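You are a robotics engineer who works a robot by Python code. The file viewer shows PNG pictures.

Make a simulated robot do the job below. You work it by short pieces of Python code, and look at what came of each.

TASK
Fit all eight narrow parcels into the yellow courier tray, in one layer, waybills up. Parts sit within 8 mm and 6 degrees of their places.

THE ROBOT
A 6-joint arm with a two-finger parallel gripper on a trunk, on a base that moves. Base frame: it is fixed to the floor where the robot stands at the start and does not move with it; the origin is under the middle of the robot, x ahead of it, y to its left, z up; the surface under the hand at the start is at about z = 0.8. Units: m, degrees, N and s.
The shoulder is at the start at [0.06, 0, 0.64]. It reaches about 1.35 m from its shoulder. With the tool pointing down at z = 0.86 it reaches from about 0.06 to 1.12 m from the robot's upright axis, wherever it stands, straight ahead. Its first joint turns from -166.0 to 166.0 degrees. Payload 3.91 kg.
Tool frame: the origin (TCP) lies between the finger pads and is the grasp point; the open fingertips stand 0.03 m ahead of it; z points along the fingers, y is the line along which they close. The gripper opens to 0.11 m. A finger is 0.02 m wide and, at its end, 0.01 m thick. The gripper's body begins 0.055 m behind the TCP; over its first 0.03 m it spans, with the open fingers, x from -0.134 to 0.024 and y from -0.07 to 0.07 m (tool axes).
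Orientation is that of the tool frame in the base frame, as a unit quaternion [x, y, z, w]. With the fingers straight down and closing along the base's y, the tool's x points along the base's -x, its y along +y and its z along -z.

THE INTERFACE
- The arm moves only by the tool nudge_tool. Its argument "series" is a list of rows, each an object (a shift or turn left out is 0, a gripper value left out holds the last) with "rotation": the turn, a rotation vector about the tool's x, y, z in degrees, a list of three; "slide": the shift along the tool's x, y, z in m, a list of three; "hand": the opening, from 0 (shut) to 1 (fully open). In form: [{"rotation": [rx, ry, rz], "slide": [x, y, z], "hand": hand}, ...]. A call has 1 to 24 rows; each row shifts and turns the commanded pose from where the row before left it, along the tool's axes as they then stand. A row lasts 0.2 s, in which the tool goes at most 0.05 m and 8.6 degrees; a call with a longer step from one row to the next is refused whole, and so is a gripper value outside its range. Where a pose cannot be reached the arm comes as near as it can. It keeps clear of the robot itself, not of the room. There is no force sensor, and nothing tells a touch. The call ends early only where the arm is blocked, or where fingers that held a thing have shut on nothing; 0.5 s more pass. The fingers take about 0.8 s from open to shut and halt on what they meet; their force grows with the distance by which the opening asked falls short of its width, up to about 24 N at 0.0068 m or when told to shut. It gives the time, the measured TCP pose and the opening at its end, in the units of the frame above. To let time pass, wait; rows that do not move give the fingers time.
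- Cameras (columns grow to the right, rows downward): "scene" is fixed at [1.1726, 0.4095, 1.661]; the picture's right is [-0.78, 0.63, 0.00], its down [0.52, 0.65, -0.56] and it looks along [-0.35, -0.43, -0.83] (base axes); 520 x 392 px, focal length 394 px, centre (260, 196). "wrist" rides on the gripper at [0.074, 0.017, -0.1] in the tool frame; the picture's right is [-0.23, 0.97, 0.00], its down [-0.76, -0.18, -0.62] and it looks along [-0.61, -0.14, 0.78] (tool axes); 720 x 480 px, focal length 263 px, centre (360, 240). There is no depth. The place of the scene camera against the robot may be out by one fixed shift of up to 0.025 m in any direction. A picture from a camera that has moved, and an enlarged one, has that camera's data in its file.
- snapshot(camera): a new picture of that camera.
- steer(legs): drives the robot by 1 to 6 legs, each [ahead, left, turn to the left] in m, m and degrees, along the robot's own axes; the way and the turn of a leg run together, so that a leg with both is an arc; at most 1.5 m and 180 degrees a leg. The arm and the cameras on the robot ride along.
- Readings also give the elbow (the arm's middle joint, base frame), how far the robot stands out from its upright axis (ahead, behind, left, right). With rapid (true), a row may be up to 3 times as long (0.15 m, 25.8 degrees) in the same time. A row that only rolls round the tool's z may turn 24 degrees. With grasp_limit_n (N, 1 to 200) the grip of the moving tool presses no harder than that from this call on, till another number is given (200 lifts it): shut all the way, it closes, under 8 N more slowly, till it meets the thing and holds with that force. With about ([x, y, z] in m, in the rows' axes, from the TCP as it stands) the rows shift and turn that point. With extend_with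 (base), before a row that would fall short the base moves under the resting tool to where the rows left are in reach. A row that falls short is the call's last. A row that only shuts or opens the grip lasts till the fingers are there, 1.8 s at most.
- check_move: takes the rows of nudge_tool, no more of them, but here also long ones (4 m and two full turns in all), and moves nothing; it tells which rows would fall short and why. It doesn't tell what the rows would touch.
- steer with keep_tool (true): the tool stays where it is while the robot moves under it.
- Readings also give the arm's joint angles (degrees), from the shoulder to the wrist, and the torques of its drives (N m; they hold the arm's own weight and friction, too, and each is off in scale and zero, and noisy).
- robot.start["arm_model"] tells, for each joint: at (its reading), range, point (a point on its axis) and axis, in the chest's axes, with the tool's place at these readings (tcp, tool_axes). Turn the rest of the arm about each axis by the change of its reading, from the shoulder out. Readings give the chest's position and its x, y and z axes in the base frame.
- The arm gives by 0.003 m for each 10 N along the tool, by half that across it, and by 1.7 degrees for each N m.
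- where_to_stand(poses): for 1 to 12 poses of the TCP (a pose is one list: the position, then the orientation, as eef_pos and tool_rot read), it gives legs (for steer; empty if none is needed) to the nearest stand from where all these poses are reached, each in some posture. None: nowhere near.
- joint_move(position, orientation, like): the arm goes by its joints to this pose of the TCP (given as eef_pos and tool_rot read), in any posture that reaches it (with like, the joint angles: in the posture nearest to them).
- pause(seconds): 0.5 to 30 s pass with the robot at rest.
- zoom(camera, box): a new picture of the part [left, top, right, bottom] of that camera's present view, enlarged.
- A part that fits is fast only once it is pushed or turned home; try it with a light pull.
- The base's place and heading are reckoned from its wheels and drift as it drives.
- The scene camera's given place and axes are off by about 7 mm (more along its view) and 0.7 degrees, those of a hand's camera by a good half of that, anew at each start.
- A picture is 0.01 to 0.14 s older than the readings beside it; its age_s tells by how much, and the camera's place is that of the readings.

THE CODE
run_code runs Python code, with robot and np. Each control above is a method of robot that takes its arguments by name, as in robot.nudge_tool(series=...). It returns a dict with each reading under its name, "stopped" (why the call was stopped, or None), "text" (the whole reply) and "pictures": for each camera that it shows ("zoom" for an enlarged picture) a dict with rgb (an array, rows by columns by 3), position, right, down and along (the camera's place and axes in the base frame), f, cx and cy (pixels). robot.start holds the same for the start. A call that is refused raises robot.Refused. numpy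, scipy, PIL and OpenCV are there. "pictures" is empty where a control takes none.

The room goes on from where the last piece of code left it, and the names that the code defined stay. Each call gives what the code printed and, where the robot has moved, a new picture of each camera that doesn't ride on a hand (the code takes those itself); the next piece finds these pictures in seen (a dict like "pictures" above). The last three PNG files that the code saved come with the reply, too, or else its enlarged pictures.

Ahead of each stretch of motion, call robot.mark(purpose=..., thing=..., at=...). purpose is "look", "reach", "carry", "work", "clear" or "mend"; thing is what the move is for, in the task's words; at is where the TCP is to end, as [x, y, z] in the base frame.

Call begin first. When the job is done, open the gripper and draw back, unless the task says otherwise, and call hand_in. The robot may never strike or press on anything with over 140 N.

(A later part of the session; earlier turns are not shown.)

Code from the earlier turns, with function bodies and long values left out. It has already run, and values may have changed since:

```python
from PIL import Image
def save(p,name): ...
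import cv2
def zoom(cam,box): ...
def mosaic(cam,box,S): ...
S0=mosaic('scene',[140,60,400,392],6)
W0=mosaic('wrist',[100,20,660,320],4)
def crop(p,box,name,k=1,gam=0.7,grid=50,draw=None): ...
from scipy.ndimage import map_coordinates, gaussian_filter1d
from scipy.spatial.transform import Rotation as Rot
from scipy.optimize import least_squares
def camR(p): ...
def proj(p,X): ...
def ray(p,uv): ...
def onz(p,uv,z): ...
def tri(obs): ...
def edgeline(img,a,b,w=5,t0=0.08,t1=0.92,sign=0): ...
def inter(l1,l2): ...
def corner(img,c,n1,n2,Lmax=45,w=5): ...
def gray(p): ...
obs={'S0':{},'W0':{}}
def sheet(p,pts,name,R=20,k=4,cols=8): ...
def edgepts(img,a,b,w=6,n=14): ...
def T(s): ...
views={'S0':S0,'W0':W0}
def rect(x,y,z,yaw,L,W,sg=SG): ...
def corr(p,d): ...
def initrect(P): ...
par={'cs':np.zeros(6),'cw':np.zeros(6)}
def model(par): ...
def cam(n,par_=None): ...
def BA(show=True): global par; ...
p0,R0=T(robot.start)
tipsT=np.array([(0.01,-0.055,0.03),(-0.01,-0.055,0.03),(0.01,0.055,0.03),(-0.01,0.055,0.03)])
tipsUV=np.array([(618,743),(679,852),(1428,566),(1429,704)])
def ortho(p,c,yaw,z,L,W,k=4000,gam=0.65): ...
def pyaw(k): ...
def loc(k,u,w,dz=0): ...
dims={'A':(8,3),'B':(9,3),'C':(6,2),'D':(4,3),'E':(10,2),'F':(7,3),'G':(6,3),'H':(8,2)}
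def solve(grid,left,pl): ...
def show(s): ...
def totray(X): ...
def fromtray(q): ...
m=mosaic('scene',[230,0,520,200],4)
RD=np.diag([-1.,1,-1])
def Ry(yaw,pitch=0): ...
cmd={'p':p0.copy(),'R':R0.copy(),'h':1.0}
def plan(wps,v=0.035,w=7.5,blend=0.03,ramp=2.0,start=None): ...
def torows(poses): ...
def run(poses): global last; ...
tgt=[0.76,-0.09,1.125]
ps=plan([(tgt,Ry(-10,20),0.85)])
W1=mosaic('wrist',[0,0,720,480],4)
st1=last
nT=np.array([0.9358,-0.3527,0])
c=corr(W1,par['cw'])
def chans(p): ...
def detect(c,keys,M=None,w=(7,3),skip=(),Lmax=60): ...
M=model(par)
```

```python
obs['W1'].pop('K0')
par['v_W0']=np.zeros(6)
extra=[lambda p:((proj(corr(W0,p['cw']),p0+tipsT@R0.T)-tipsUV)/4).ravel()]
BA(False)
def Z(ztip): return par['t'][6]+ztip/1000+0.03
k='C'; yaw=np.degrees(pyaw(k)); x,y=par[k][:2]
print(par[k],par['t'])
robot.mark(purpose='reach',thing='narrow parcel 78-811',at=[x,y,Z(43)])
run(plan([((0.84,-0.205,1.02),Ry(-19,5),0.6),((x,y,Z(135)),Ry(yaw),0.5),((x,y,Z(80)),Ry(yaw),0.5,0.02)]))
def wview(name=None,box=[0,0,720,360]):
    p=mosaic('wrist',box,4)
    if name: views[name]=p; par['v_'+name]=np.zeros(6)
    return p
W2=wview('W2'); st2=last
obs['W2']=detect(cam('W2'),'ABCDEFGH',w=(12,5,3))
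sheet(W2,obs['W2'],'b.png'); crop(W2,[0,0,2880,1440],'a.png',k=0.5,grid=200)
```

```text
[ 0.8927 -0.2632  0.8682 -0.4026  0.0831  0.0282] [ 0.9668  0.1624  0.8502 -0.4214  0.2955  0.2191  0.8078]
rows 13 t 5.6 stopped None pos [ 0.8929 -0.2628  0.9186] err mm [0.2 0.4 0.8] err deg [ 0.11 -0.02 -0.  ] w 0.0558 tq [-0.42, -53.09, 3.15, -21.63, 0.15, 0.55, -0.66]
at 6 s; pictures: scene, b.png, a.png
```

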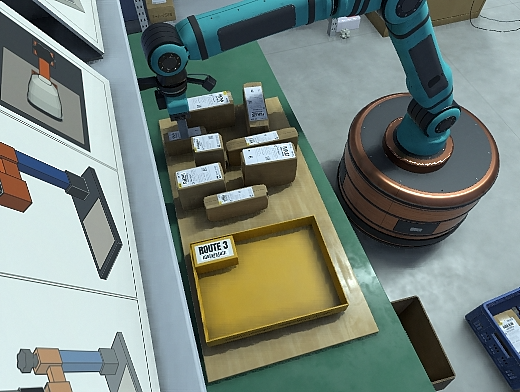

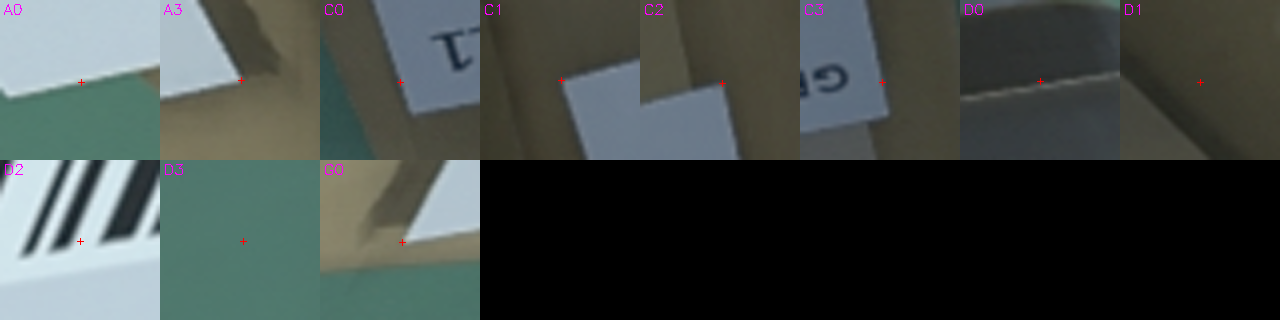

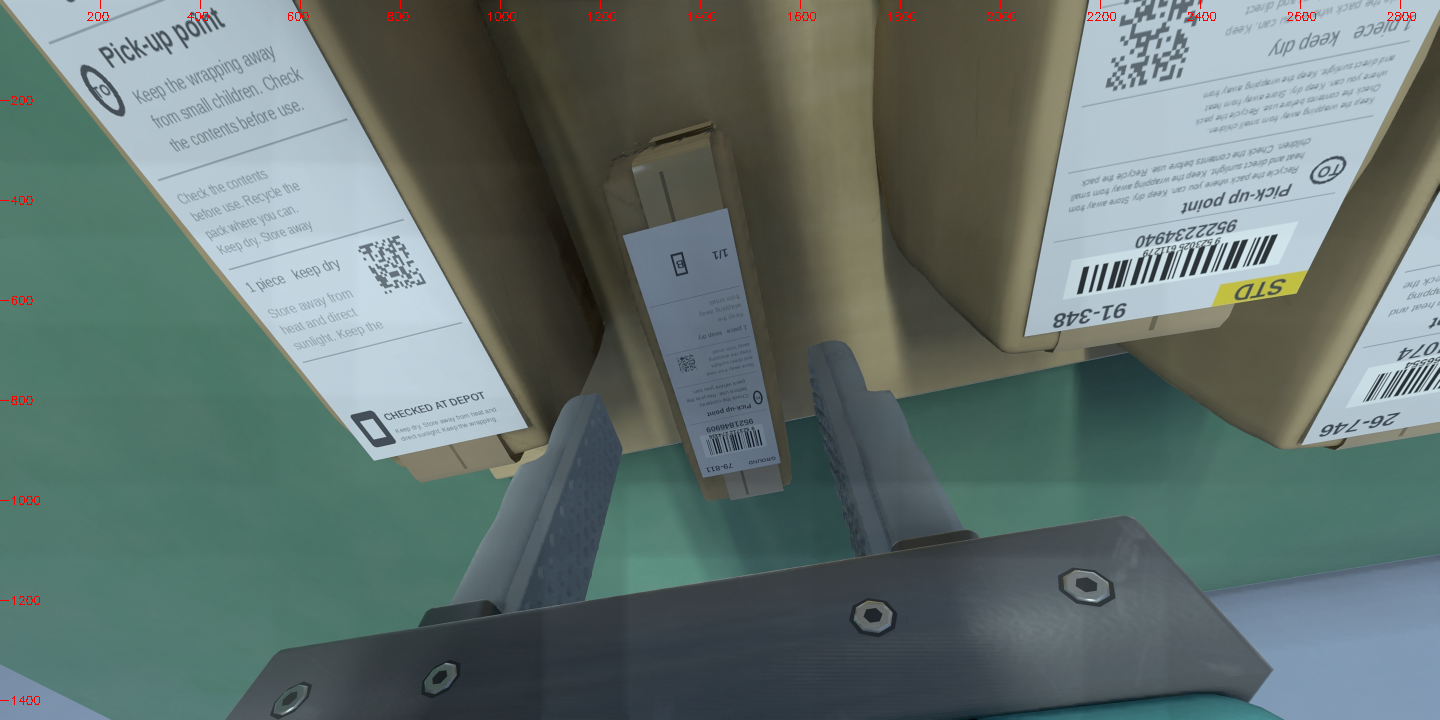

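```python
def manual(c,guess,M=None,w=(5,3),Lmax=60):
    M=M or model(par); g,b=chans(c); o={}
    for n,q in guess.items():
        k,i=n[:-1],int(n[-1]); P=np.array([M[k+str(j)] for j in range(4)])
        u=proj(c,np.array([P[i],P[i]+0.5*(P[i-1]-P[i]),P[i]+0.5*(P[(i+1)%4]-P[i])])); q=np.array(q,float)
        for ww in w: q=corner(b if k=='K' else g,q,q+(u[1]-u[0])*1.7,q+(u[2]-u[0])*1.7,w=ww,Lmax=Lmax)
        o[n]=q
    return o
obs['W2']=manual(cam('W2'),{'A0':(748,921),'A3':(1056,856),'C0':(1407,954),'C1':(1246,470),'C2':(1454,417),'C3':(1561,926),'D0':(2049,672),'D3':(2594,586),'G0':(2604,888)})
BA()
print(totray(onz(cam('S0'),[(1028.6,985.2),(592,1226.2),(343.3,1286.2)],par['t'][6]+0.003)))
print(par['C'][:3]-T(last)[0])
Image.fromarray(np.vstack([ortho(cam(n),par['C'],pyaw('C'),par['C'][2]-0.0005,0.16,0.06,k=7000) for n in ('S0','W2')])).save('a.png')
```

```text
cost 2045.508504943511 256
cs [-0.0012  0.0065  0.0165 -0.7464 -0.3422 -0.1637] +- [0.0019 0.0015 0.0015 0.0771]
cw [ 0.0017  0.      0.003   0.2291 -0.1898  0.299 ] +- [0.0004 0.0004 0.0007 0.0818]
A [  0.7983  -0.3016   0.8981 -23.0748   0.1265   0.047 ] +- [0.0006 0.0006 0.0008 0.126 ]
B [  0.6906  -0.2188   0.8901 -30.6892   0.047    0.1265] +- [0.0005 0.0005 0.0008 0.1256]
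C [  0.8916  -0.2627   0.87   -23.0297   0.0826   0.028 ] +- [0.0006 0.0005 0.0008 0.1379]
D [  0.9051  -0.1755   0.9272 -26.439    0.0079   0.0445] +- [0.0006 0.0005 0.0008 0.1783]
E [  0.7511  -0.1157   0.8825 -23.1087   0.0826   0.0281] +- [0.0005 0.0004 0.0008 0.1462]
F [  0.7862  -0.0462   0.9147 -27.5855   0.1187   0.047 ] +- [0.0006 0.0004 0.0008 0.1236]
G [  0.9487  -0.1026   0.9063 -23.2834   0.1002   0.0473] +- [0.0007 0.0005 0.0008 0.147 ]
H [  0.9054  -0.0211   0.8767 -23.0164   0.0826   0.028 ] +- [0.0007 0.0005 0.0008 0.1395]
K [  1.0208   0.0517   0.8524 -24.1414   0.08     0.0421] +- [0.0009 0.0006 0.0009 0.16  ]
t [  0.9649   0.1611   0.8521 -24.1184   0.294    0.2179   0.8099] +- [0.001  0.0007 0.0009 0.1105]
v_W1 [ 0.0006 -0.0003  0.0003 -0.0464 -0.0467  0.0422] +- [0.0003 0.0003 0.0003 0.0619]
v_W0 [-0.0006  0.0002 -0.0005 -0.0152 -0.0301  0.005 ] +- [0.0003 0.0003 0.0003 0.0626]
v_W2 [ 0.     -0.0001  0.0001  0.1032  0.0544 -0.0227] +- [0.0004 0.0003 0.0004 0.0764]
S0 {'D0': [148.0, -26.4], 'D2': [7.9, -0.8], 'D3': [144.4, -30.6]}
W0 {'D1': [13.7, 1.3], 'D2': [8.7, 5.1]}
W1 {'D0': [-4.7, -97.1], 'D1': [17.2, -2.5], 'D2': [12.5, 3.2], 'D3': [4.9, -91.9]}
W2 {}
[[-143.3552 -106.0519    3.    ]
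 [  48.5293  -49.2802    3.    ]
 [ 143.1269  -49.2483    3.    ]]
[-0.0013  0.0001 -0.0486]
at 6 s; pictures: a.png
```

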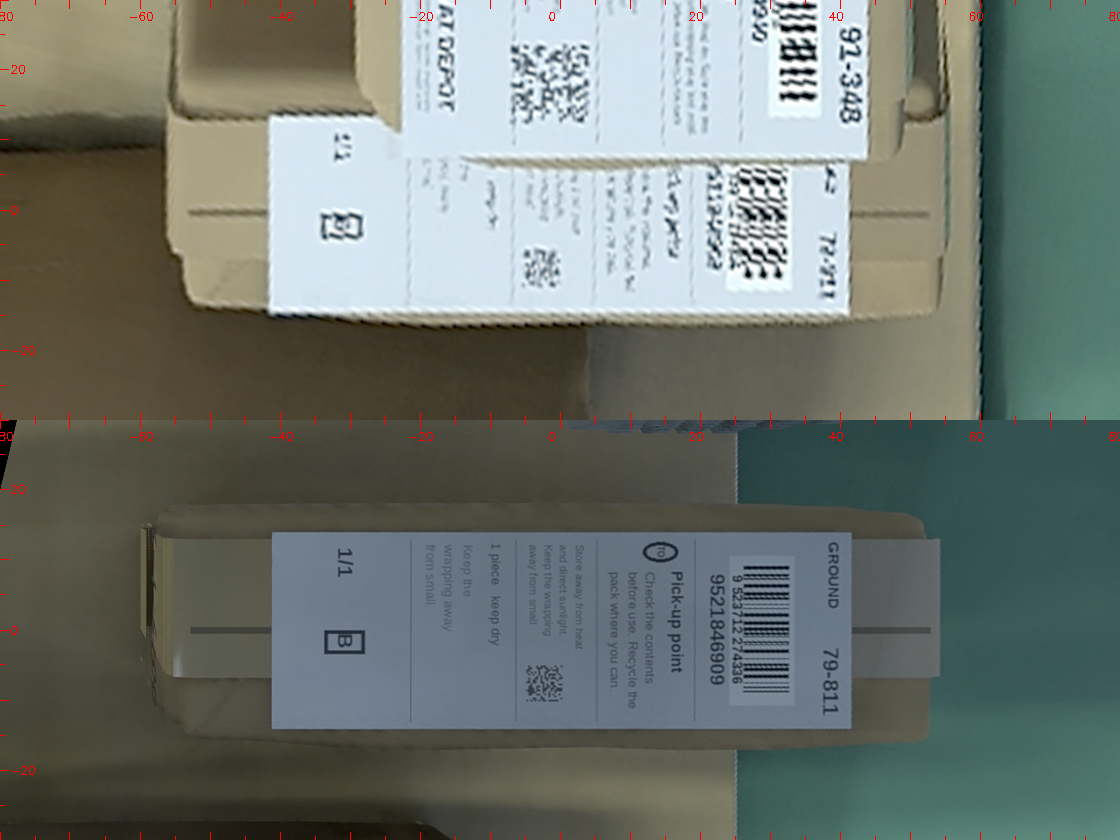

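```python
def sview(): return mosaic('scene',[140,60,400,392],6)
S1=sview()
crop(S1,[80,80,1080,1020],'a.png')
d=np.abs(cv2.GaussianBlur(S1['rgb'],(0,0),1.5).astype(int)-cv2.GaussianBlur(S0['rgb'],(0,0),1.5).astype(int))
Image.fromarray(cv2.resize((d*3).clip(0,255).astype(np.uint8),None,fx=0.5,fy=0.5,interpolation=cv2.INTER_AREA)).save('b.png')
print(last['text'])
```

```text
time_s: 5.6
eef_pos: [0.8929, -0.2628, 0.9186]
tool_rot: [0.2, 0.98, 0.001, 0.0]
width: 0.0558
joint angles: [17.6, 27.9, 0.0, 68.2, 0.1, 83.5, 5.5]
joint torques: [-0.42, -53.09, 3.15, -21.63, 0.15, 0.55, -0.66]
elbow: [0.3634, -0.0975, 1.1407]
joints allow a turn about the tool's z of: [160.0, -170.0]
robot x, y, heading: [0.0009, 0.0002, -0.0]
stands out: [1.029, 0.304, 0.305, 0.354]
chest position: [0.0633, -0.0017, 0.6393]
chest axes: [[1.0, 0.0, -0.0051], [0.0, 1.0, 0.0013], [0.0051, -0.0013, 1.0]]
at 6 s; pictures: a.png, b.png
```

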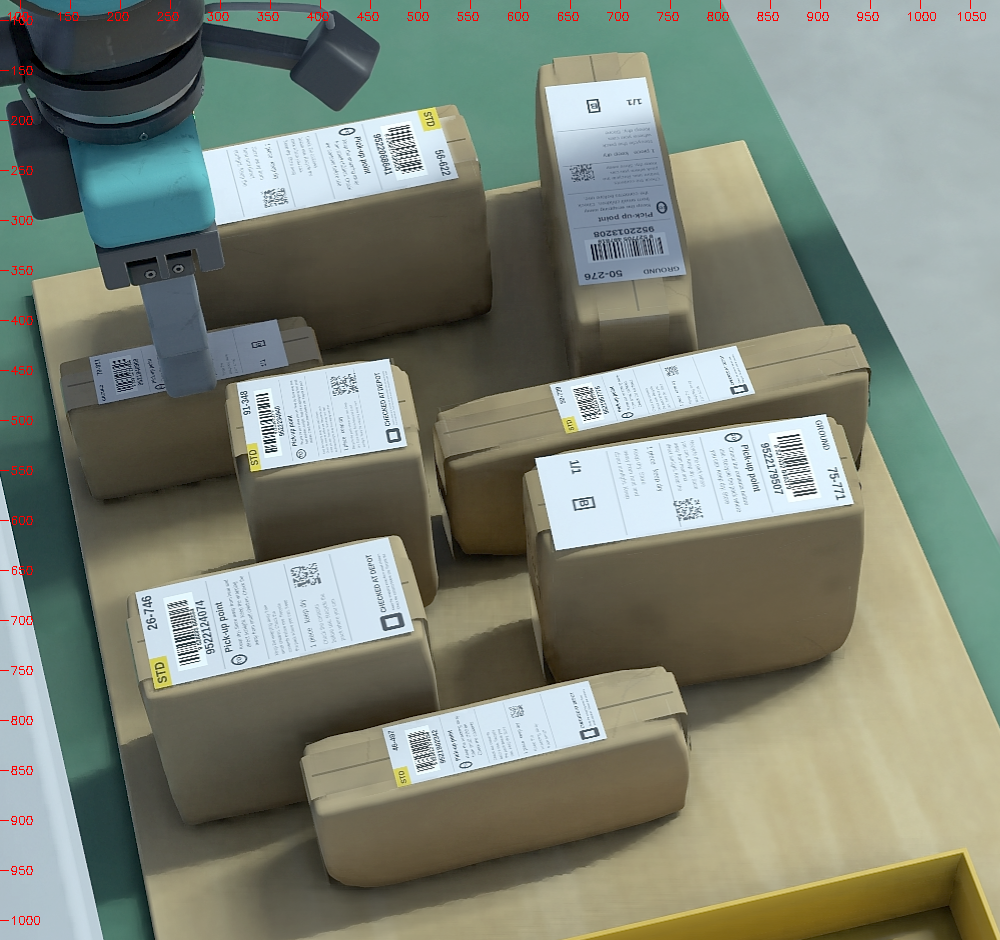

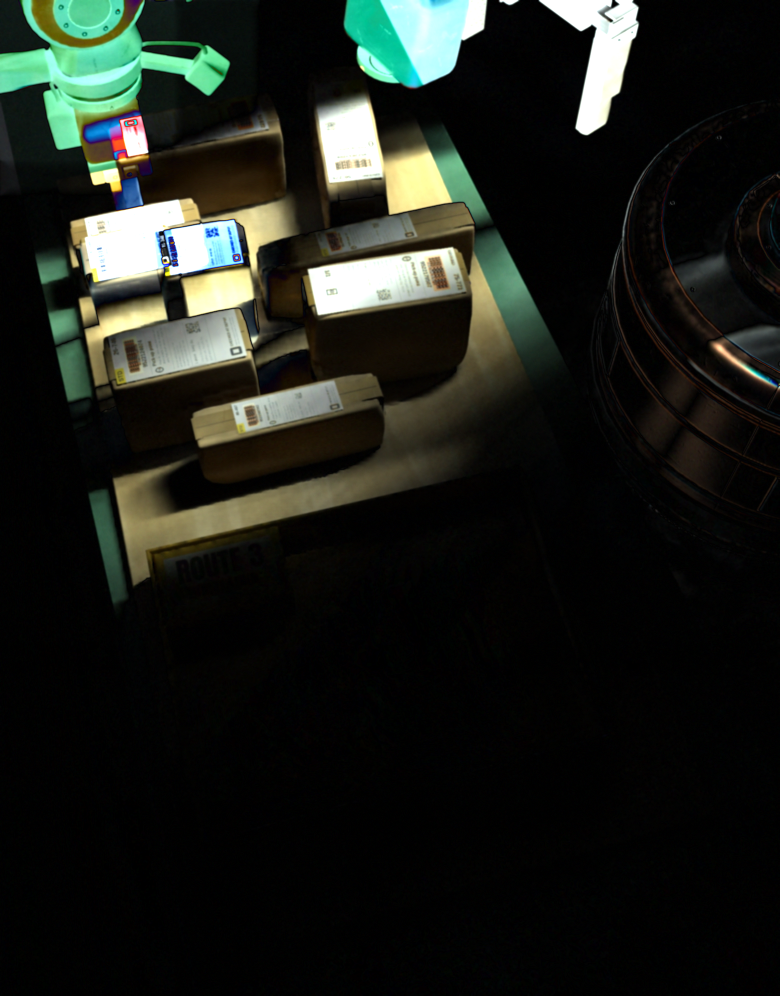

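```python
for n in ('S0','W0','W1'):
    for i in range(4):
        if 'D%d'%i in obs[n]: obs[n]['Do%d'%i]=obs[n].pop('D%d'%i)
par['Do']=np.array([0.9327,-0.193,0.9209,np.radians(-23.2),0.0622,0.047])
v=np.array([(236,382),(389,358),(406,444),(250,472)])+80.5; g1=gray(S1)
views['S1']=S1; obs['S1']={'D%d'%i:corner(g1,v[i],v[i-1],v[(i+1)%4]) for i in range(4)}
par['D']=initrect(onz(cam('S1'),np.array([obs['S1']['D%d'%i] for i in range(4)]),0.922))
obs['S1'].update(detect(cam('S1'),'C',w=(5,3)))
extra.append(lambda p:(p['D'][[2,4,5]]-p['Do'][[2,4,5]])/0.0001)
BA()
print(totray(onz(cam('S0'),[(1028.6,985.2),(592,1226.2),(343.3,1286.2)],par['t'][6]+0.003)))
for k in dims: print(k,totray(par[k][:3]),np.degrees(pyaw(k)-par['t'][3]))
print(par['C'][:3]-T(last)[0])
```

```text
cost 16.738002796145768 275
cs [-0.0054  0.0088  0.0146 -0.67   -0.125  -0.1357] +- [0.0018 0.0014 0.0015 0.0712]
cw [ 0.0018 -0.0002  0.003   0.1448 -0.2379  0.3741] +- [0.0004 0.0003 0.0007 0.0757]
A [  0.7984  -0.302    0.8974 -23.1555   0.1267   0.0472] +- [0.0006 0.0005 0.0008 0.1241]
B [  0.6906  -0.2189   0.8895 -30.7935   0.0471   0.1266] +- [0.0005 0.0005 0.0008 0.1236]
C [  0.892   -0.263    0.8695 -23.1554   0.0829   0.0281] +- [0.0006 0.0005 0.0008 0.1316]
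D [  0.8853  -0.1609   0.9217 -26.6967   0.0622   0.0471] +- [0.0006 0.0005 0.0007 0.1508]
E [  0.7514  -0.1158   0.8818 -23.1832   0.0829   0.0281] +- [0.0005 0.0004 0.0008 0.1448]
F [  0.7868  -0.0463   0.9138 -27.6423   0.1191   0.0471] +- [0.0006 0.0004 0.0008 0.1224]
G [  0.9497  -0.1027   0.9057 -23.1749   0.1001   0.0471] +- [0.0007 0.0005 0.0008 0.1385]
H [  0.9065  -0.0212   0.8758 -23.0837   0.0829   0.0281] +- [0.0007 0.0005 0.0008 0.1383]
K [  1.0223   0.0517   0.8515 -24.2078   0.0802   0.0422] +- [0.0009 0.0006 0.0009 0.159 ]
t [  0.9664   0.1613   0.8511 -24.2157   0.2948   0.2185   0.8089] +- [0.001  0.0007 0.0009 0.109 ]
v_W1 [ 0.0004 -0.0002  0.0002 -0.0037 -0.0349  0.0468] +- [0.0003 0.0003 0.0003 0.0608]
v_W0 [-0.0005  0.0002 -0.0005  0.02   -0.0107  0.019 ] +- [0.0003 0.0003 0.0003 0.061 ]
v_W2 [ 0.0001 -0.0003  0.0001  0.019   0.0169 -0.03  ] +- [0.0004 0.0003 0.0004 0.0721]
Do [  0.9326  -0.1933   0.9217 -23.1631   0.0622   0.0471] +- [0.0006 0.0005 0.0007 0.1743]
S0 {}
W0 {}
W1 {}
W2 {}
S1 {}
[[-143.8893 -106.3801    3.    ]
 [  48.5924  -49.3346    3.    ]
 [ 143.3551  -49.2503    3.    ]]
A [  36.856  -491.4696   88.4824] 1.060172024101932
B [ -95.5431 -459.8467   80.5565] 83.42217850614118
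C [ 106.1593 -417.4971   60.5104] 1.0602651830910657
D [  58.2487 -327.1475  112.7748] -2.4810779178945395
E [ -82.4326 -340.9091   72.8117] 1.0324211613922558
F [ -78.6453 -262.9954  104.8549] -3.4266170198105246
G [  93.0267 -247.6611   96.7133] 1.0407348110706545
H [  20.2167 -191.0468   66.8747] 1.1319532376697978
[-0.0009 -0.0002 -0.0491]
at 6 s; pictures: none, as the robot has not moved
```

```python
names={'A':'56-622','B':'50-276','C':'79-811','D':'91-348','E':'50-739','F':'75-771','G':'26-746','H':'46-497'}
k='C'; yaw=np.degrees(pyaw(k)); x,y=par[k][:2]
g=np.array([x,y-0.0003,Z(41)-0.0005])
robot.mark(purpose='reach',thing='narrow parcel '+names[k],at=g.tolist())
ps=plan([(g,Ry(yaw),0.5,0.015)])
run(ps+[(g,Ry(yaw),0.0)])
W3=wview(); st3=last; crop(W3,[0,0,2880,1440],'a.png',k=0.5,grid=200)
def labelfit(k,cams,c0,R0_,ws=(14,6,3),pri=(0.01,3.0),name=None,ret=False):
    """6-dof fit of label k (centre c0, frame R0_: x along par L axis)"""
    L,Wd=par[k][4:6]; n1=max(12,int(L/0.0015)); n2=max(12,int(Wd/0.0015))
    a=np.linspace(-.48,.48,n1)*L; b=np.linspace(-.46,.46,n2)*Wd
    Q=np.concatenate([np.c_[a,np.full(n1,s*Wd/2),np.zeros(n1)] for s in(1,-1)]+[np.c_[np.full(n2,s*L/2),b,np.zeros(n2)] for s in(1,-1)])
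    N=np.concatenate([np.tile([0,s,0],(n1,1)) for s in(1,-1)]+[np.tile([s,0,0],(n2,1)) for s in(1,-1)]).astype(float); Tn=np.cross(N,[0,0,1.])
    X=lambda x,Q:c0+x[:3]+Q@(Rot.from_rotvec(x[3:]).as_matrix()@R0_).T
    x=np.zeros(6); ims=[c['rgb'].astype(np.float32) for c in cams]
    for w in ws:
        data=[]
        for c,im in zip(cams,ims):
            u=proj(c,X(x,Q)); t=proj(c,X(x,Q+Tn*1e-4))-u; t/=np.linalg.norm(t,axis=1,keepdims=True); n=np.c_[-t[:,1],t[:,0]]
            n*=np.sign(((proj(c,X(x,Q+N*1e-4))-u)*n).sum(1))[:,None]
            oo=np.arange(-w-3,w+3.01,0.25); P=u[:,None]+oo[None,:,None]*n[:,None]
            ch=[map_coordinates(im[...,j],[P[...,1]-.5,P[...,0]-.5],order=1) for j in range(3)]
            g=-gaussian_filter1d(ch[2],3,axis=1,order=1); kk=g[:,12:-12].argmax(1)+12; i=np.arange(len(u))
            den=g[i,kk-1]-2*g[i,kk]+g[i,kk+1]; o=oo[kk]+0.25*np.clip(0.5*(g[i,kk-1]-g[i,kk+1])/np.where(np.abs(den)<1e-9,1,den),-1,1)
            ok=(ch[2][i,kk-10]>1.25*ch[2][i,kk+10]+6)&(ch[2][i,kk-10]>0.95*ch[0][i,kk-10])&(u>w+4).all(1)&(u<np.array(im.shape[1::-1])-w-4).all(1)
            data.append((c,ok,(u+o[:,None]*n)[ok],n[ok]))
        def res(x):
            r=np.concatenate([((proj(c,X(x,Q[ok]))-e)*n).sum(1) for c,ok,e,n in data]); fs=max(0.5,w/6)
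            r=np.sign(r)*fs*np.sqrt(np.log1p((r/fs)**2))
            return np.r_[r,x[:3]/pri[0],np.degrees(x[3:])/pri[1]]
        s=least_squares(res,x,x_scale=[1e-3]*3+[1e-2]*3); x=s.x
    info=[]; tiles=[]
    for c,ok,e,n in data:
        r=((proj(c,X(x,Q[ok]))-e)*n).sum(1); good=np.abs(r)<0.8
        info.append([int((good&(N[ok]@d>0.5)).sum()) for d in([1,0,0],[-1,0,0],[0,1,0],[0,-1,0])])
        if name:
            im=np.ascontiguousarray((255*(c['rgb']/255.)**0.7).astype(np.uint8)); u=proj(c,X(x,Q))
            for q in u: cv2.circle(im,(int(q[0]),int(q[1])),1,(255,0,0),-1)
            for q in e[good]: cv2.circle(im,(int(q[0]),int(q[1])),2,(0,255,0),-1)
            m=0.35*np.ptp(u,axis=0).max()+60; lo=np.maximum(u.min(0)-m,0).astype(int); hi=(u.max(0)+m).astype(int)
            t=im[lo[1]:hi[1],lo[0]:hi[0]]; tiles.append(cv2.resize(t,(int(t.shape[1]*640/t.shape[0]),640),interpolation=cv2.INTER_AREA))
    if name: Image.fromarray(np.hstack(tiles)).save(name)
    return c0+x[:3],Rot.from_rotvec(x[3:]).as_matrix()@R0_,info
Rz=lambda a:Rot.from_euler('z',a).as_matrix()
inhand={}
def measure_inhand(k,W,st,c0,Rl,name='b.png'):
    c,Rl2,info=labelfit(k,[corr(W,par['cw'])],c0,Rl,name=name,ws=(20,8,3))
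    p,R=T(st); inhand[k]=(R.T@(c-p),R.T@Rl2)
    print('inliers',info,'shift mm',(c-c0)*1000,'rot',np.degrees(Rot.from_matrix(Rl2@Rl.T).as_rotvec()),'in tool mm',inhand[k][0]*1000)
    return c,Rl2
measure_inhand('C',W3,st3,par['C'][:3],Rz(par['C'][3]))
```

```text
rows 6 t 8.0 stopped None pos [ 0.8912 -0.2633  0.8816] err mm [-0.8 -0.   2.2] err deg [ 0.11 -0.02  0.09] w 0.0352 tq [-0.19, -52.36, 3.08, -21.12, 0.11, 0.75, -0.67]
inliers [[18, 18, 55, 55]] shift mm [-0.2824 -3.1325 -0.1078] rot [ 0.8283 -0.4254 -0.158 ] in tool mm [-1.5605 -2.4317 12.246 ]
at 8 s; pictures: scene, a.png, b.png
```

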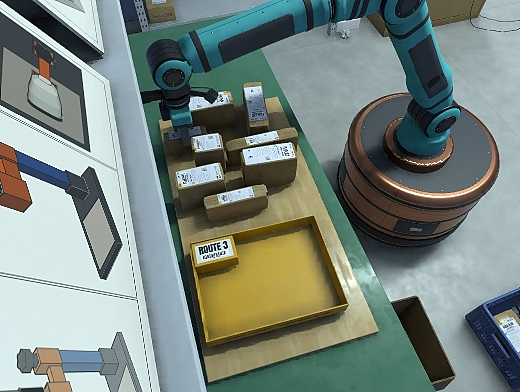

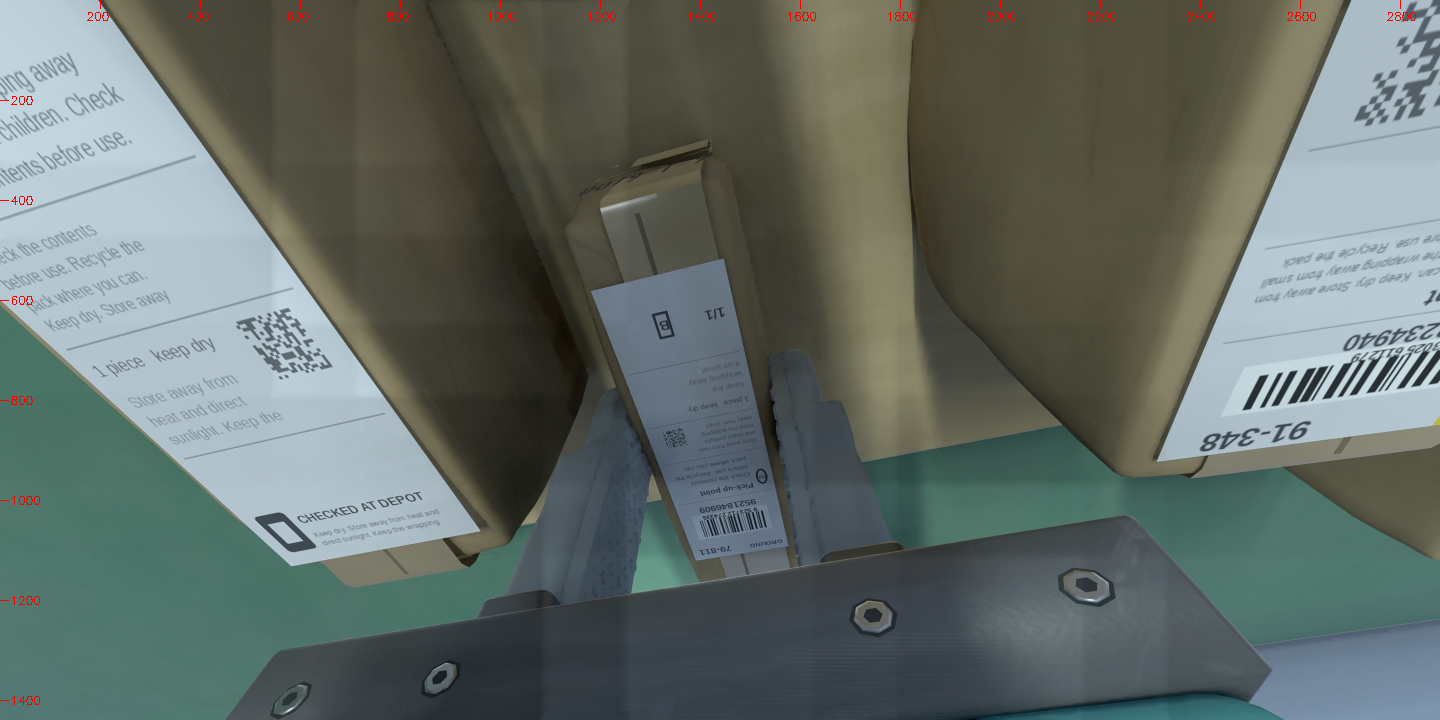

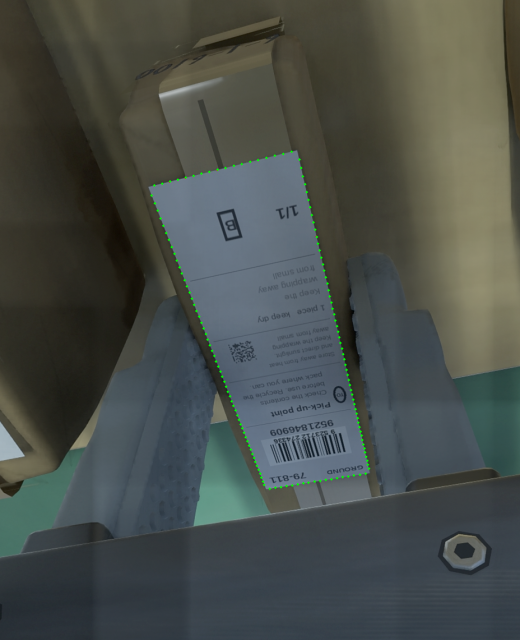

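```python
def sbox(X,m=18):
    u=proj(corr(robot.start['pictures']['scene'],par['cs']),np.array(X)); lo=np.floor(u.min(0)-m); hi=np.ceil(u.max(0)+m)
    hi=np.maximum(hi,lo+[88,66]); sh=np.maximum(hi-[520,392],0); lo-=sh; hi-=sh
    return corr(mosaic('scene',[int(lo[0]),int(lo[1]),int(hi[0]),int(hi[1])],6),par['cs'])
cS=sbox(rect(*par['C']),30)
c,Rl,info=labelfit('C',[cS,corr(W3,par['cw'])],par['C'][:3]+[0,-0.003,0],Rz(par['C'][3]),name='a.png')
print((c-par['C'][:3])*1000,np.degrees(Rot.from_matrix(Rl@Rz(par['C'][3]).T).as_rotvec()),info)
def tip(W,st,uv):
    c=corr(W,par['cw']); p,R=T(st); o=R.T@(c['position']-p); d=ray(c,uv)@R
    return (o+d*((0.03-o[2])/d[:,2])[:,None])*1000
print(tip(W0,robot.start,tipsUV)); print(tip(W1,st1,[(1065,813),(1124,922),(1768,660),(1774,790)]));print(tip(W2,st2,[(1195,787),(1245,895),(1616,695),(1630,815)]))
for W,st in((W0,robot.start),(W1,st1),(W2,st2),(W3,st3)):
    p,R=T(st); print(R.T@(W['position']-p),np.degrees(Rot.from_matrix(R.T@camR(W)).as_rotvec()))
print(st3['tool_rot'],st3['eef_pos'])
```

```text
[-0.167  -3.2196 -0.4766] [-0.0779 -0.2147 -0.1337] [[0, 0, 38, 10], [12, 17, 55, 55]]
[[ 10.0946 -55.0391  30.    ]
 [ -9.4585 -55.1624  30.    ]
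 [  9.9134  55.1392  30.    ]
 [ -9.9846  55.0774  30.    ]]
[[ 10.009  -50.1497  30.    ]
 [ -9.5749 -49.9987  30.    ]
 [  9.63    46.8717  30.    ]
 [ -9.6109  46.82    30.    ]]
[[  8.9404 -31.4171  30.    ]
 [ -9.8369 -31.0135  30.    ]
 [  8.7048  26.9113  30.    ]
 [ -9.6693  26.4137  30.    ]]
[ 0.0728  0.0188 -0.0992] [-27.4291 -34.6671  98.6255]
[ 0.0733  0.0174 -0.101 ] [-27.394  -34.5911  98.7096]
[ 0.0727  0.0169 -0.1011] [-27.41   -34.5824  98.7794]
[ 0.0717  0.0168 -0.099 ] [-27.4498 -34.6052  98.9159]
[0.2, 0.98, 0.001, 0.0] [0.8912, -0.2633, 0.8816]
at 8 s; pictures: a.png
```

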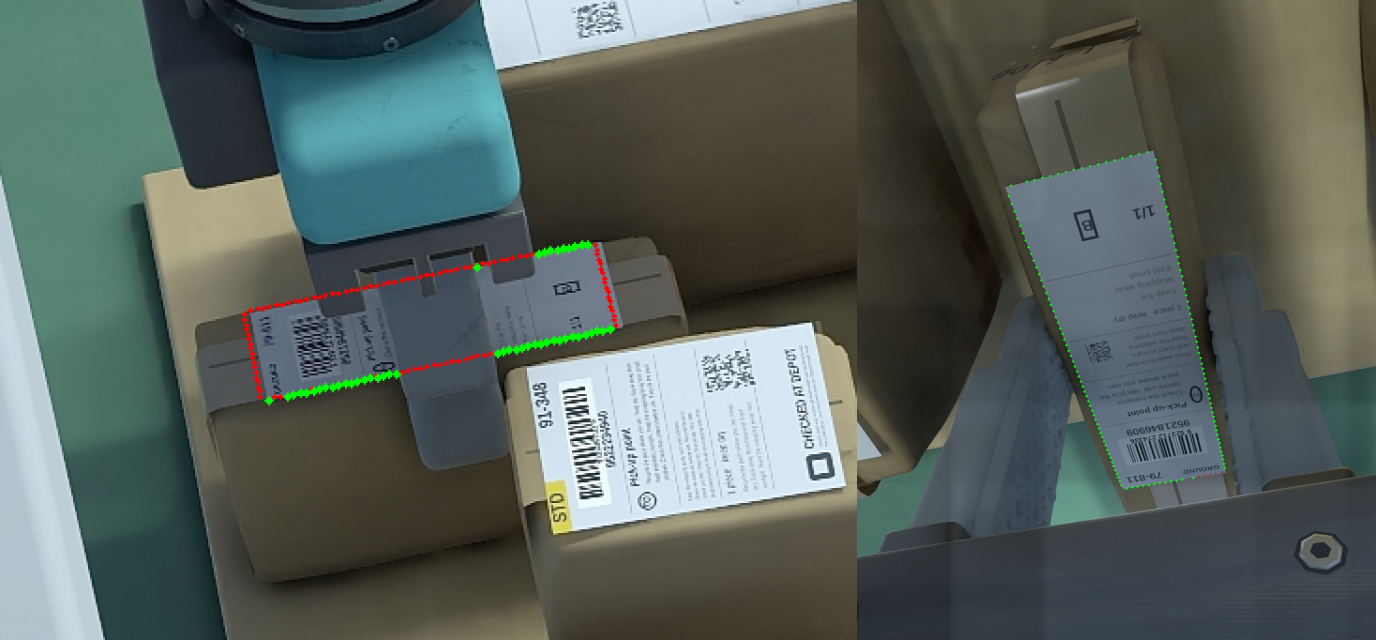

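```python
Rtc=Rot.from_matrix([T(st)[1].T@camR(W) for W,st in((W0,robot.start),(W1,st1),(W2,st2),(W3,st3))]).mean().as_matrix()
print(Rtc.T)
otc=np.array([0.0737,0.0171,-0.1])
def TC(W):
    R=camR(W)@Rtc.T; return W['position']-R@otc,R
def tipres(p):
    out=[]
    for W,uv in((W0,tipsUV),(W1,[(1065,813),(1124,922),(1768,660),(1774,790)]),(W2,[(1195,787),(1245,895),(1616,695),(1630,815)])):
        c=corr(W,p['cw']); q,R=TC(W); o=R.T@(c['position']-q); d=ray(c,uv)@R; X=(o+d*((0.03-o[2])/d[:,2])[:,None])*1000
        out+=[X[:,0].mean()/0.6,X[:,1].mean()/0.3]
        if W is W0: out.append((X[2:,1].mean()-X[:2,1].mean()-110)/1.0)
    return np.array(out)
extra[0]=tipres
obs['S1']={k:v for k,v in obs['S1'].items()}
views['W3']=W3; par['v_W3']=np.zeros(6)
obs['W3']=manual(cam('W3'),{'A0':(584,1133),'A3':(961,1063),'D0':(2314,922)})
BA()
print(tipres(par))
for W,st in((W0,robot.start),(W1,st1),(W2,st2),(W3,st3)): print(TC(W)[0],T(st)[0])
print(cmd['p'])
import inspect
def labelfit(k,cams,c0,R0_,ws=(14,6,3),pri=(0.01,3.0),name=None,flat=False):
    L,Wd=par[k][4:6]; n1=max(12,int(L/0.0015)); n2=max(12,int(Wd/0.0015))
    a=np.linspace(-.48,.48,n1)*L; b=np.linspace(-.46,.46,n2)*Wd
    Q=np.concatenate([np.c_[a,np.full(n1,s*Wd/2),np.zeros(n1)] for s in(1,-1)]+[np.c_[np.full(n2,s*L/2),b,np.zeros(n2)] for s in(1,-1)])
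    N=np.concatenate([np.tile([0,s,0],(n1,1)) for s in(1,-1)]+[np.tile([s,0,0],(n2,1)) for s in(1,-1)]).astype(float); Tn=np.cross(N,[0,0,1.])
    X=lambda x,Q:c0+x[:3]+Q@(Rot.from_rotvec(x[3:]).as_matrix()@R0_).T
    sp=np.array([pri[0]]*3)*([1,1,0.001] if flat==2 else 1); sr=np.array([pri[1]]*3)*([.003,.003,1] if flat else 1)
    x=np.zeros(6); ims=[c['rgb'].astype(np.float32) for c in cams]
    for w in ws:
        data=[]
        for c,im in zip(cams,ims):
            u=proj(c,X(x,Q)); t=proj(c,X(x,Q+Tn*1e-4))-u; t/=np.linalg.norm(t,axis=1,keepdims=True); n=np.c_[-t[:,1],t[:,0]]
            n*=np.sign(((proj(c,X(x,Q+N*1e-4))-u)*n).sum(1))[:,None]
            oo=np.arange(-w-4,w+4.01,0.25); P=u[:,None]+oo[None,:,None]*n[:,None]
            ch=[map_coordinates(im[...,j],[P[...,1]-.5,P[...,0]-.5],order=1) for j in range(3)]
            g=-gaussian_filter1d(ch[2],3,axis=1,order=1)
            lab=np.roll(ch[2]>1.02*ch[0],12,axis=1)
            kk=(g*lab)[:,16:-16].argmax(1)+16; i=np.arange(len(u))
            den=g[i,kk-1]-2*g[i,kk]+g[i,kk+1]; o=oo[kk]+0.25*np.clip(0.5*(g[i,kk-1]-g[i,kk+1])/np.where(np.abs(den)<1e-9,1,den),-1,1)
            ok=(ch[2][i,kk-10]>1.12*ch[2][i,kk+10]+4)&lab[i,kk]&(u>w+4).all(1)&(u<np.array(im.shape[1::-1])-w-4).all(1)
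            data.append((c,ok,(u+o[:,None]*n)[ok],n[ok]))
        def res(x):
            r=np.concatenate([((proj(c,X(x,Q[ok]))-e)*n).sum(1) for c,ok,e,n in data]); fs=max(0.5,w/4)
            r=np.sign(r)*fs*np.sqrt(np.log1p((r/fs)**2))
            return np.r_[r,x[:3]/sp,np.degrees(x[3:])/sr*(w/3)**2]
        s=least_squares(res,x,x_scale=[1e-3]*3+[1e-2]*3); x=s.x
    info=[]; tiles=[]
    for c,ok,e,n in data:
        r=((proj(c,X(x,Q[ok]))-e)*n).sum(1); good=np.abs(r)<0.8
        info.append([int((good&(N[ok]@d>0.5)).sum()) for d in([1,0,0],[-1,0,0],[0,1,0],[0,-1,0])])
        if name:
            im=np.ascontiguousarray((255*(c['rgb']/255.)**0.7).astype(np.uint8)); u=proj(c,X(x,Q))
            for q in u: cv2.circle(im,(int(q[0]),int(q[1])),1,(255,0,0),-1)
            for q in e[good]: cv2.circle(im,(int(q[0]),int(q[1])),1,(0,255,0),-1)
            m=0.35*np.ptp(u,axis=0).max()+60; lo=np.maximum(u.min(0)-m,0).astype(int); hi=(u.max(0)+m).astype(int)
            t=im[lo[1]:hi[1],lo[0]:hi[0]]; tiles.append(cv2.resize(t,(int(t.shape[1]*640/t.shape[0]),640),interpolation=cv2.INTER_AREA))
    if name: Image.fromarray(np.hstack(tiles)).save(name)
    return c0+x[:3],Rot.from_rotvec(x[3:]).as_matrix()@R0_,info
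def measure_inhand(k,W,c0=None,Rl=None,name='b.png'):
    p,R=TC(W)
    if c0 is None: c0,Rl=p+R@inhand[k][0],R@inhand[k][1]
    c,Rl2,info=labelfit(k,[corr(W,par['cw'])],c0,Rl,name=name,ws=(24,10,5,3))
    inhand[k]=(R.T@(c-p),R.T@Rl2)
    print('inhand: inliers',info,'shift mm',np.round((c-c0)*1000,2),'rot',np.round(np.degrees(Rot.from_matrix(Rl2@Rl.T).as_rotvec()),2),'in tool mm',np.round(inhand[k][0]*1000,2),'rot',np.round(Rot.from_matrix(RD@inhand[k][1]).as_euler('xyz',degrees=True),2))
    return c,Rl2
measure_inhand('C',W3,par['C'][:3],Rz(par['C'][3]),name=None)
cS=sbox(rect(*par['C']),30)
c,Rl,info=labelfit('C',[cS],par['C'][:3]+[0,-0.003,0],Rz(par['C'][3]),flat=2)
print((c-par['C'][:3])*1000,np.degrees(Rot.from_matrix(Rl@Rz(par['C'][3]).T).as_rotvec()),info)
```

```text
[[-0.2277  0.9737  0.0004]
 [-0.7609 -0.1777 -0.624 ]
 [-0.6076 -0.1424  0.7814]]
cost 25.052311129208267 286
cs [-0.0061  0.0114  0.0105 -0.6636 -0.1148 -0.0748] +- [0.0019 0.0014 0.0014 0.0699]
cw [ 0.0039 -0.0001  0.0033  0.1029 -0.2836  0.3707] +- [0.0003 0.0004 0.001  0.0747]
A [  0.7999  -0.3016   0.8967 -23.251    0.1272   0.0473] +- [0.0006 0.0005 0.0009 0.1233]
B [  0.6918  -0.218    0.8887 -30.8459   0.0473   0.1271] +- [0.0006 0.0005 0.001  0.1252]
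C [  0.8938  -0.2625   0.8687 -23.2287   0.0832   0.0282] +- [0.0006 0.0005 0.001  0.1306]
D [  0.8873  -0.1601   0.9211 -26.7401   0.0624   0.0473] +- [0.0007 0.0005 0.0009 0.1525]
E [  0.7528  -0.1146   0.8809 -23.2374   0.0832   0.0282] +- [0.0007 0.0004 0.001  0.1454]
F [  0.7884  -0.0449   0.913  -27.6878   0.1196   0.0473] +- [0.0007 0.0004 0.0009 0.1224]
G [  0.9519  -0.1017   0.9049 -23.2265   0.1006   0.0473] +- [0.0008 0.0005 0.0009 0.1386]
H [  0.9086  -0.0199   0.8749 -23.1312   0.0832   0.0282] +- [0.0008 0.0005 0.001  0.1384]
K [  1.025    0.0532   0.8505 -24.2668   0.0805   0.0424] +- [0.001  0.0006 0.001  0.1589]
t [  0.969    0.1633   0.85   -24.2718   0.2959   0.2194   0.8076] +- [0.0011 0.0006 0.001  0.1091]
v_W1 [ 0.0003 -0.0001  0.0003 -0.0108 -0.0466  0.0585] +- [0.0003 0.0003 0.0003 0.0609]
v_W0 [-0.0005  0.0005 -0.0006  0.0103 -0.0127  0.0474] +- [0.0003 0.0003 0.0003 0.0608]
v_W2 [-0.0003  0.0001  0.0006  0.0094 -0.0105  0.007 ] +- [0.0003 0.0003 0.0003 0.0701]
Do [  0.9347  -0.1926   0.921  -23.2219   0.0624   0.0473] +- [0.0007 0.0005 0.0009 0.1744]
v_W3 [ 0.0004 -0.0006 -0.0005  0.0249  0.0294 -0.0934] +- [0.0003 0.0003 0.0003 0.0803]
S0 {}
W0 {}
W1 {}
W2 {}
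S1 {}
W3 {}
[ 0.0624  0.1283  0.7784  0.3987 -0.0102  0.6077 -0.3392]
[ 0.6932 -0.0119  1.1205] [ 0.6922 -0.0136  1.1212]
[ 0.7586 -0.0891  1.127 ] [ 0.7586 -0.0895  1.1259]
[ 0.8937 -0.2634  0.9197] [ 0.8929 -0.2628  0.9186]
[ 0.8929 -0.2645  0.8806] [ 0.8912 -0.2633  0.8816]
[ 0.892  -0.2633  0.8794]
inhand: inliers [[18, 18, 55, 55]] shift mm [-0.52 -2.4   0.23] rot [ 0.77 -0.42 -0.11] in tool mm [-0.58 -0.32 11.75] rot [ 0.69 -0.09 -0.13]
[-1.2356 -1.9412 -0.0001] [ 0.0004 -0.0002  0.0582] [[18, 18, 40, 26]]
at 8 s; pictures: 182_zoom.png, 183_zoom.png, 184_zoom.png
```

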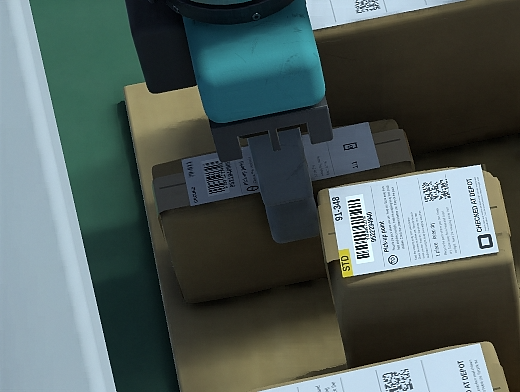

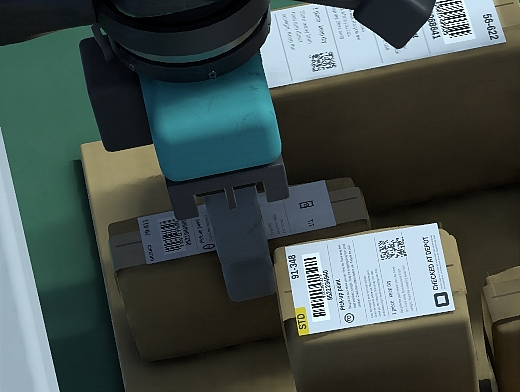

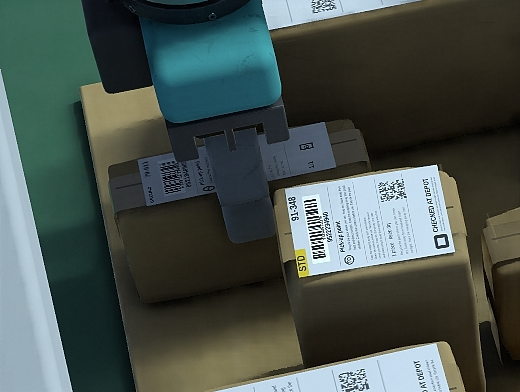

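```python
src_prior=0.0007
def BA(show=True):
    global par
    keys=list(par); sz=np.cumsum([0]+[len(par[k]) for k in keys])
    un=lambda x:{k:x[sz[i]:sz[i+1]] for i,k in enumerate(keys)}
    x0=np.concatenate([par[k] for k in keys])
    def res(x):
        p=un(x); M=model(p); r=[]
        for n,o in obs.items():
            ks=[k for k in o if k in M]
            if ks: r.append((proj(cam(n,p),np.array([M[k] for k in ks]))-np.array([o[k] for k in ks])).ravel()/0.4)
        r=np.concatenate(r); r=np.sign(r)*np.sqrt(2*4*(np.sqrt(1+r*r/4)-1))
        pr=[p['cs']/[.013,.013,.016,.01,.01,.01],p['cw']/[.003,.003,.004,.006,.006,.006],(x-x0)*0.5]
        pr+=[p[k]/[.0007,.0007,.0007,.002,.002,.002] for k in p if k.startswith('v_')]
        pr+=[f(p) for f in extra]
        return np.concatenate([r]+pr)
    s=least_squares(res,x0,x_scale=0.01); par=un(s.x)
    if show:
        print('cost',s.cost,len(s.fun)-len(x0))
        for k in keys:
            v=par[k].copy()
            if k in('cs','cw') or k.startswith('v_'): v[3:]=np.degrees(v[3:])
            elif len(v)>3: v[3]=np.degrees(v[3])
            print(k,v)
    M=model(par)
    for n,o in obs.items():
        bad={k:np.round(proj(cam(n),M[k])-o[k],1).tolist() for k in o if k in M and np.linalg.norm(proj(cam(n),M[k])-o[k])>1.5}
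        if bad: print('outliers',n,bad)
BA(False); print(par['t'],par['cw'])
measure_inhand('C',W3,name=None)
ty=lambda:np.degrees(par['t'][3])
U=lambda:(par['t'][4]-par['t'][5])*250
hgt=lambda k:(par[k][2]-par['t'][6])*1000
def tcp_for(k,u,v,zb,yaw):
    R=Ry(yaw); return fromtray([u,v,zb+hgt(k)])-R@inhand[k][0],R
k='C'
pf,Rf=tcp_for(k,87,87,4,ty())
robot.mark(purpose='carry',thing='narrow parcel '+names[k],at=pf.tolist())
g=cmd['p'].copy(); Rg=cmd['R'].copy()
wps=[(g+[0,0,0.04],Rg,0,0.025),(tcp_for(k,96,-422,128,ty())[0],Rg,0),(tcp_for(k,85,-200,128,ty())[0],Rf,0,0.042),(tcp_for(k,80,50,85,ty())[0],Rf,0,0.042),(tcp_for(k,80,80,50,ty())[0],Rf,0,0.025)]
ps=plan(wps); print(np.round(totray(np.array([p[0] for p in ps]))))
print(robot.check_move(series=torows(ps))['text'])
```

```text
[ 0.9686  0.1635  0.85   -0.4224  0.296   0.2194  0.8077] [ 0.0038  0.0001  0.0035  0.0028 -0.004   0.0055]
inhand: inliers [[18, 18, 55, 55]] shift mm [ 0.15 -0.09 -0.14] rot [0.05 0.01 0.08] in tool mm [-0.76 -0.35 11.88] rot [ 0.73 -0.06 -0.05]
[[ 105. -421.   78.]
 [ 105. -421.   96.]
 [ 103. -421.  124.]
 [ 100. -421.  157.]
 [  97. -417.  186.]
 [  94. -393.  200.]
 [  92. -354.  201.]
 [  90. -313.  201.]
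 [  88. -273.  201.]
 [  86. -232.  201.]
 [  84. -192.  198.]
 [  83. -152.  192.]
 [  82. -112.  186.]
 [  82.  -73.  179.]
 [  81.  -33.  172.]
 [  80.    7.  165.]
 [  79.   42.  156.]
 [  79.   65.  141.]
 [  79.   76.  127.]
 [  79.   80.  123.]]
every row is in reach
at 8 s; pictures: scene
```

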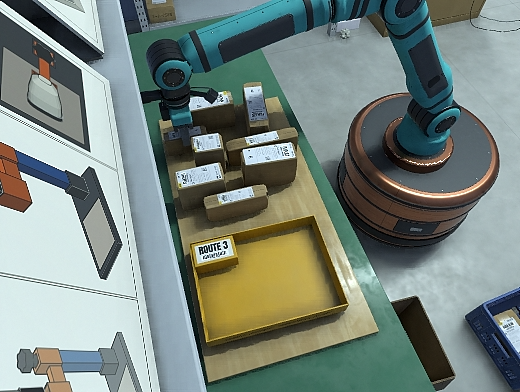

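```python
run(ps)
W4=wview('W4'); crop(W4,[0,0,2880,1440],'a.png',k=0.5,grid=200)
c,Rl=measure_inhand('C',W4,name=None)
cS=corr(sview(),par['cs'])
c2,Rl2,info=labelfit('C',[cS],c,Rl,flat=2,name='b.png')
print(totray(c),totray(c2),info,np.degrees(Rot.from_matrix(Rz(-par['t'][3])@Rl2).as_rotvec()))
print(TC(W4)[0]-cmd['p'])
print({k:v-obs['S0'][k] for k,v in detect(cS,'K').items()})
```

```text
rows 20 t 12.6 stopped None pos [1.0648 0.1847 0.9525] err mm [ -9.1 -19.6  22.2] err deg [ 0.04 -0.36 -0.03] w 0.0352 tq [-0.62, -71.22, 3.24, -20.23, -0.04, 0.55, -0.69]
inhand: inliers [[18, 18, 55, 55]] shift mm [ 0.07 -0.02  0.03] rot [-0.05  0.02 -0.  ] in tool mm [-0.83 -0.34 11.85] rot [ 0.68 -0.06 -0.06]
[ 82.3537  59.565  134.3015] [ 81.3512  62.6591 134.3016] [[7, 11, 7, 18]] [ 0.9742 -0.411   2.6533]
[-0.0064 -0.0196  0.0235]
{'K0': array([0.7269, 0.5822]), 'K1': array([-0.558 , -0.9599]), 'K2': array([ 0.2611, -2.2057]), 'K3': array([-1.1354, -0.6773])}
at 13 s; pictures: scene, a.png, b.png
```

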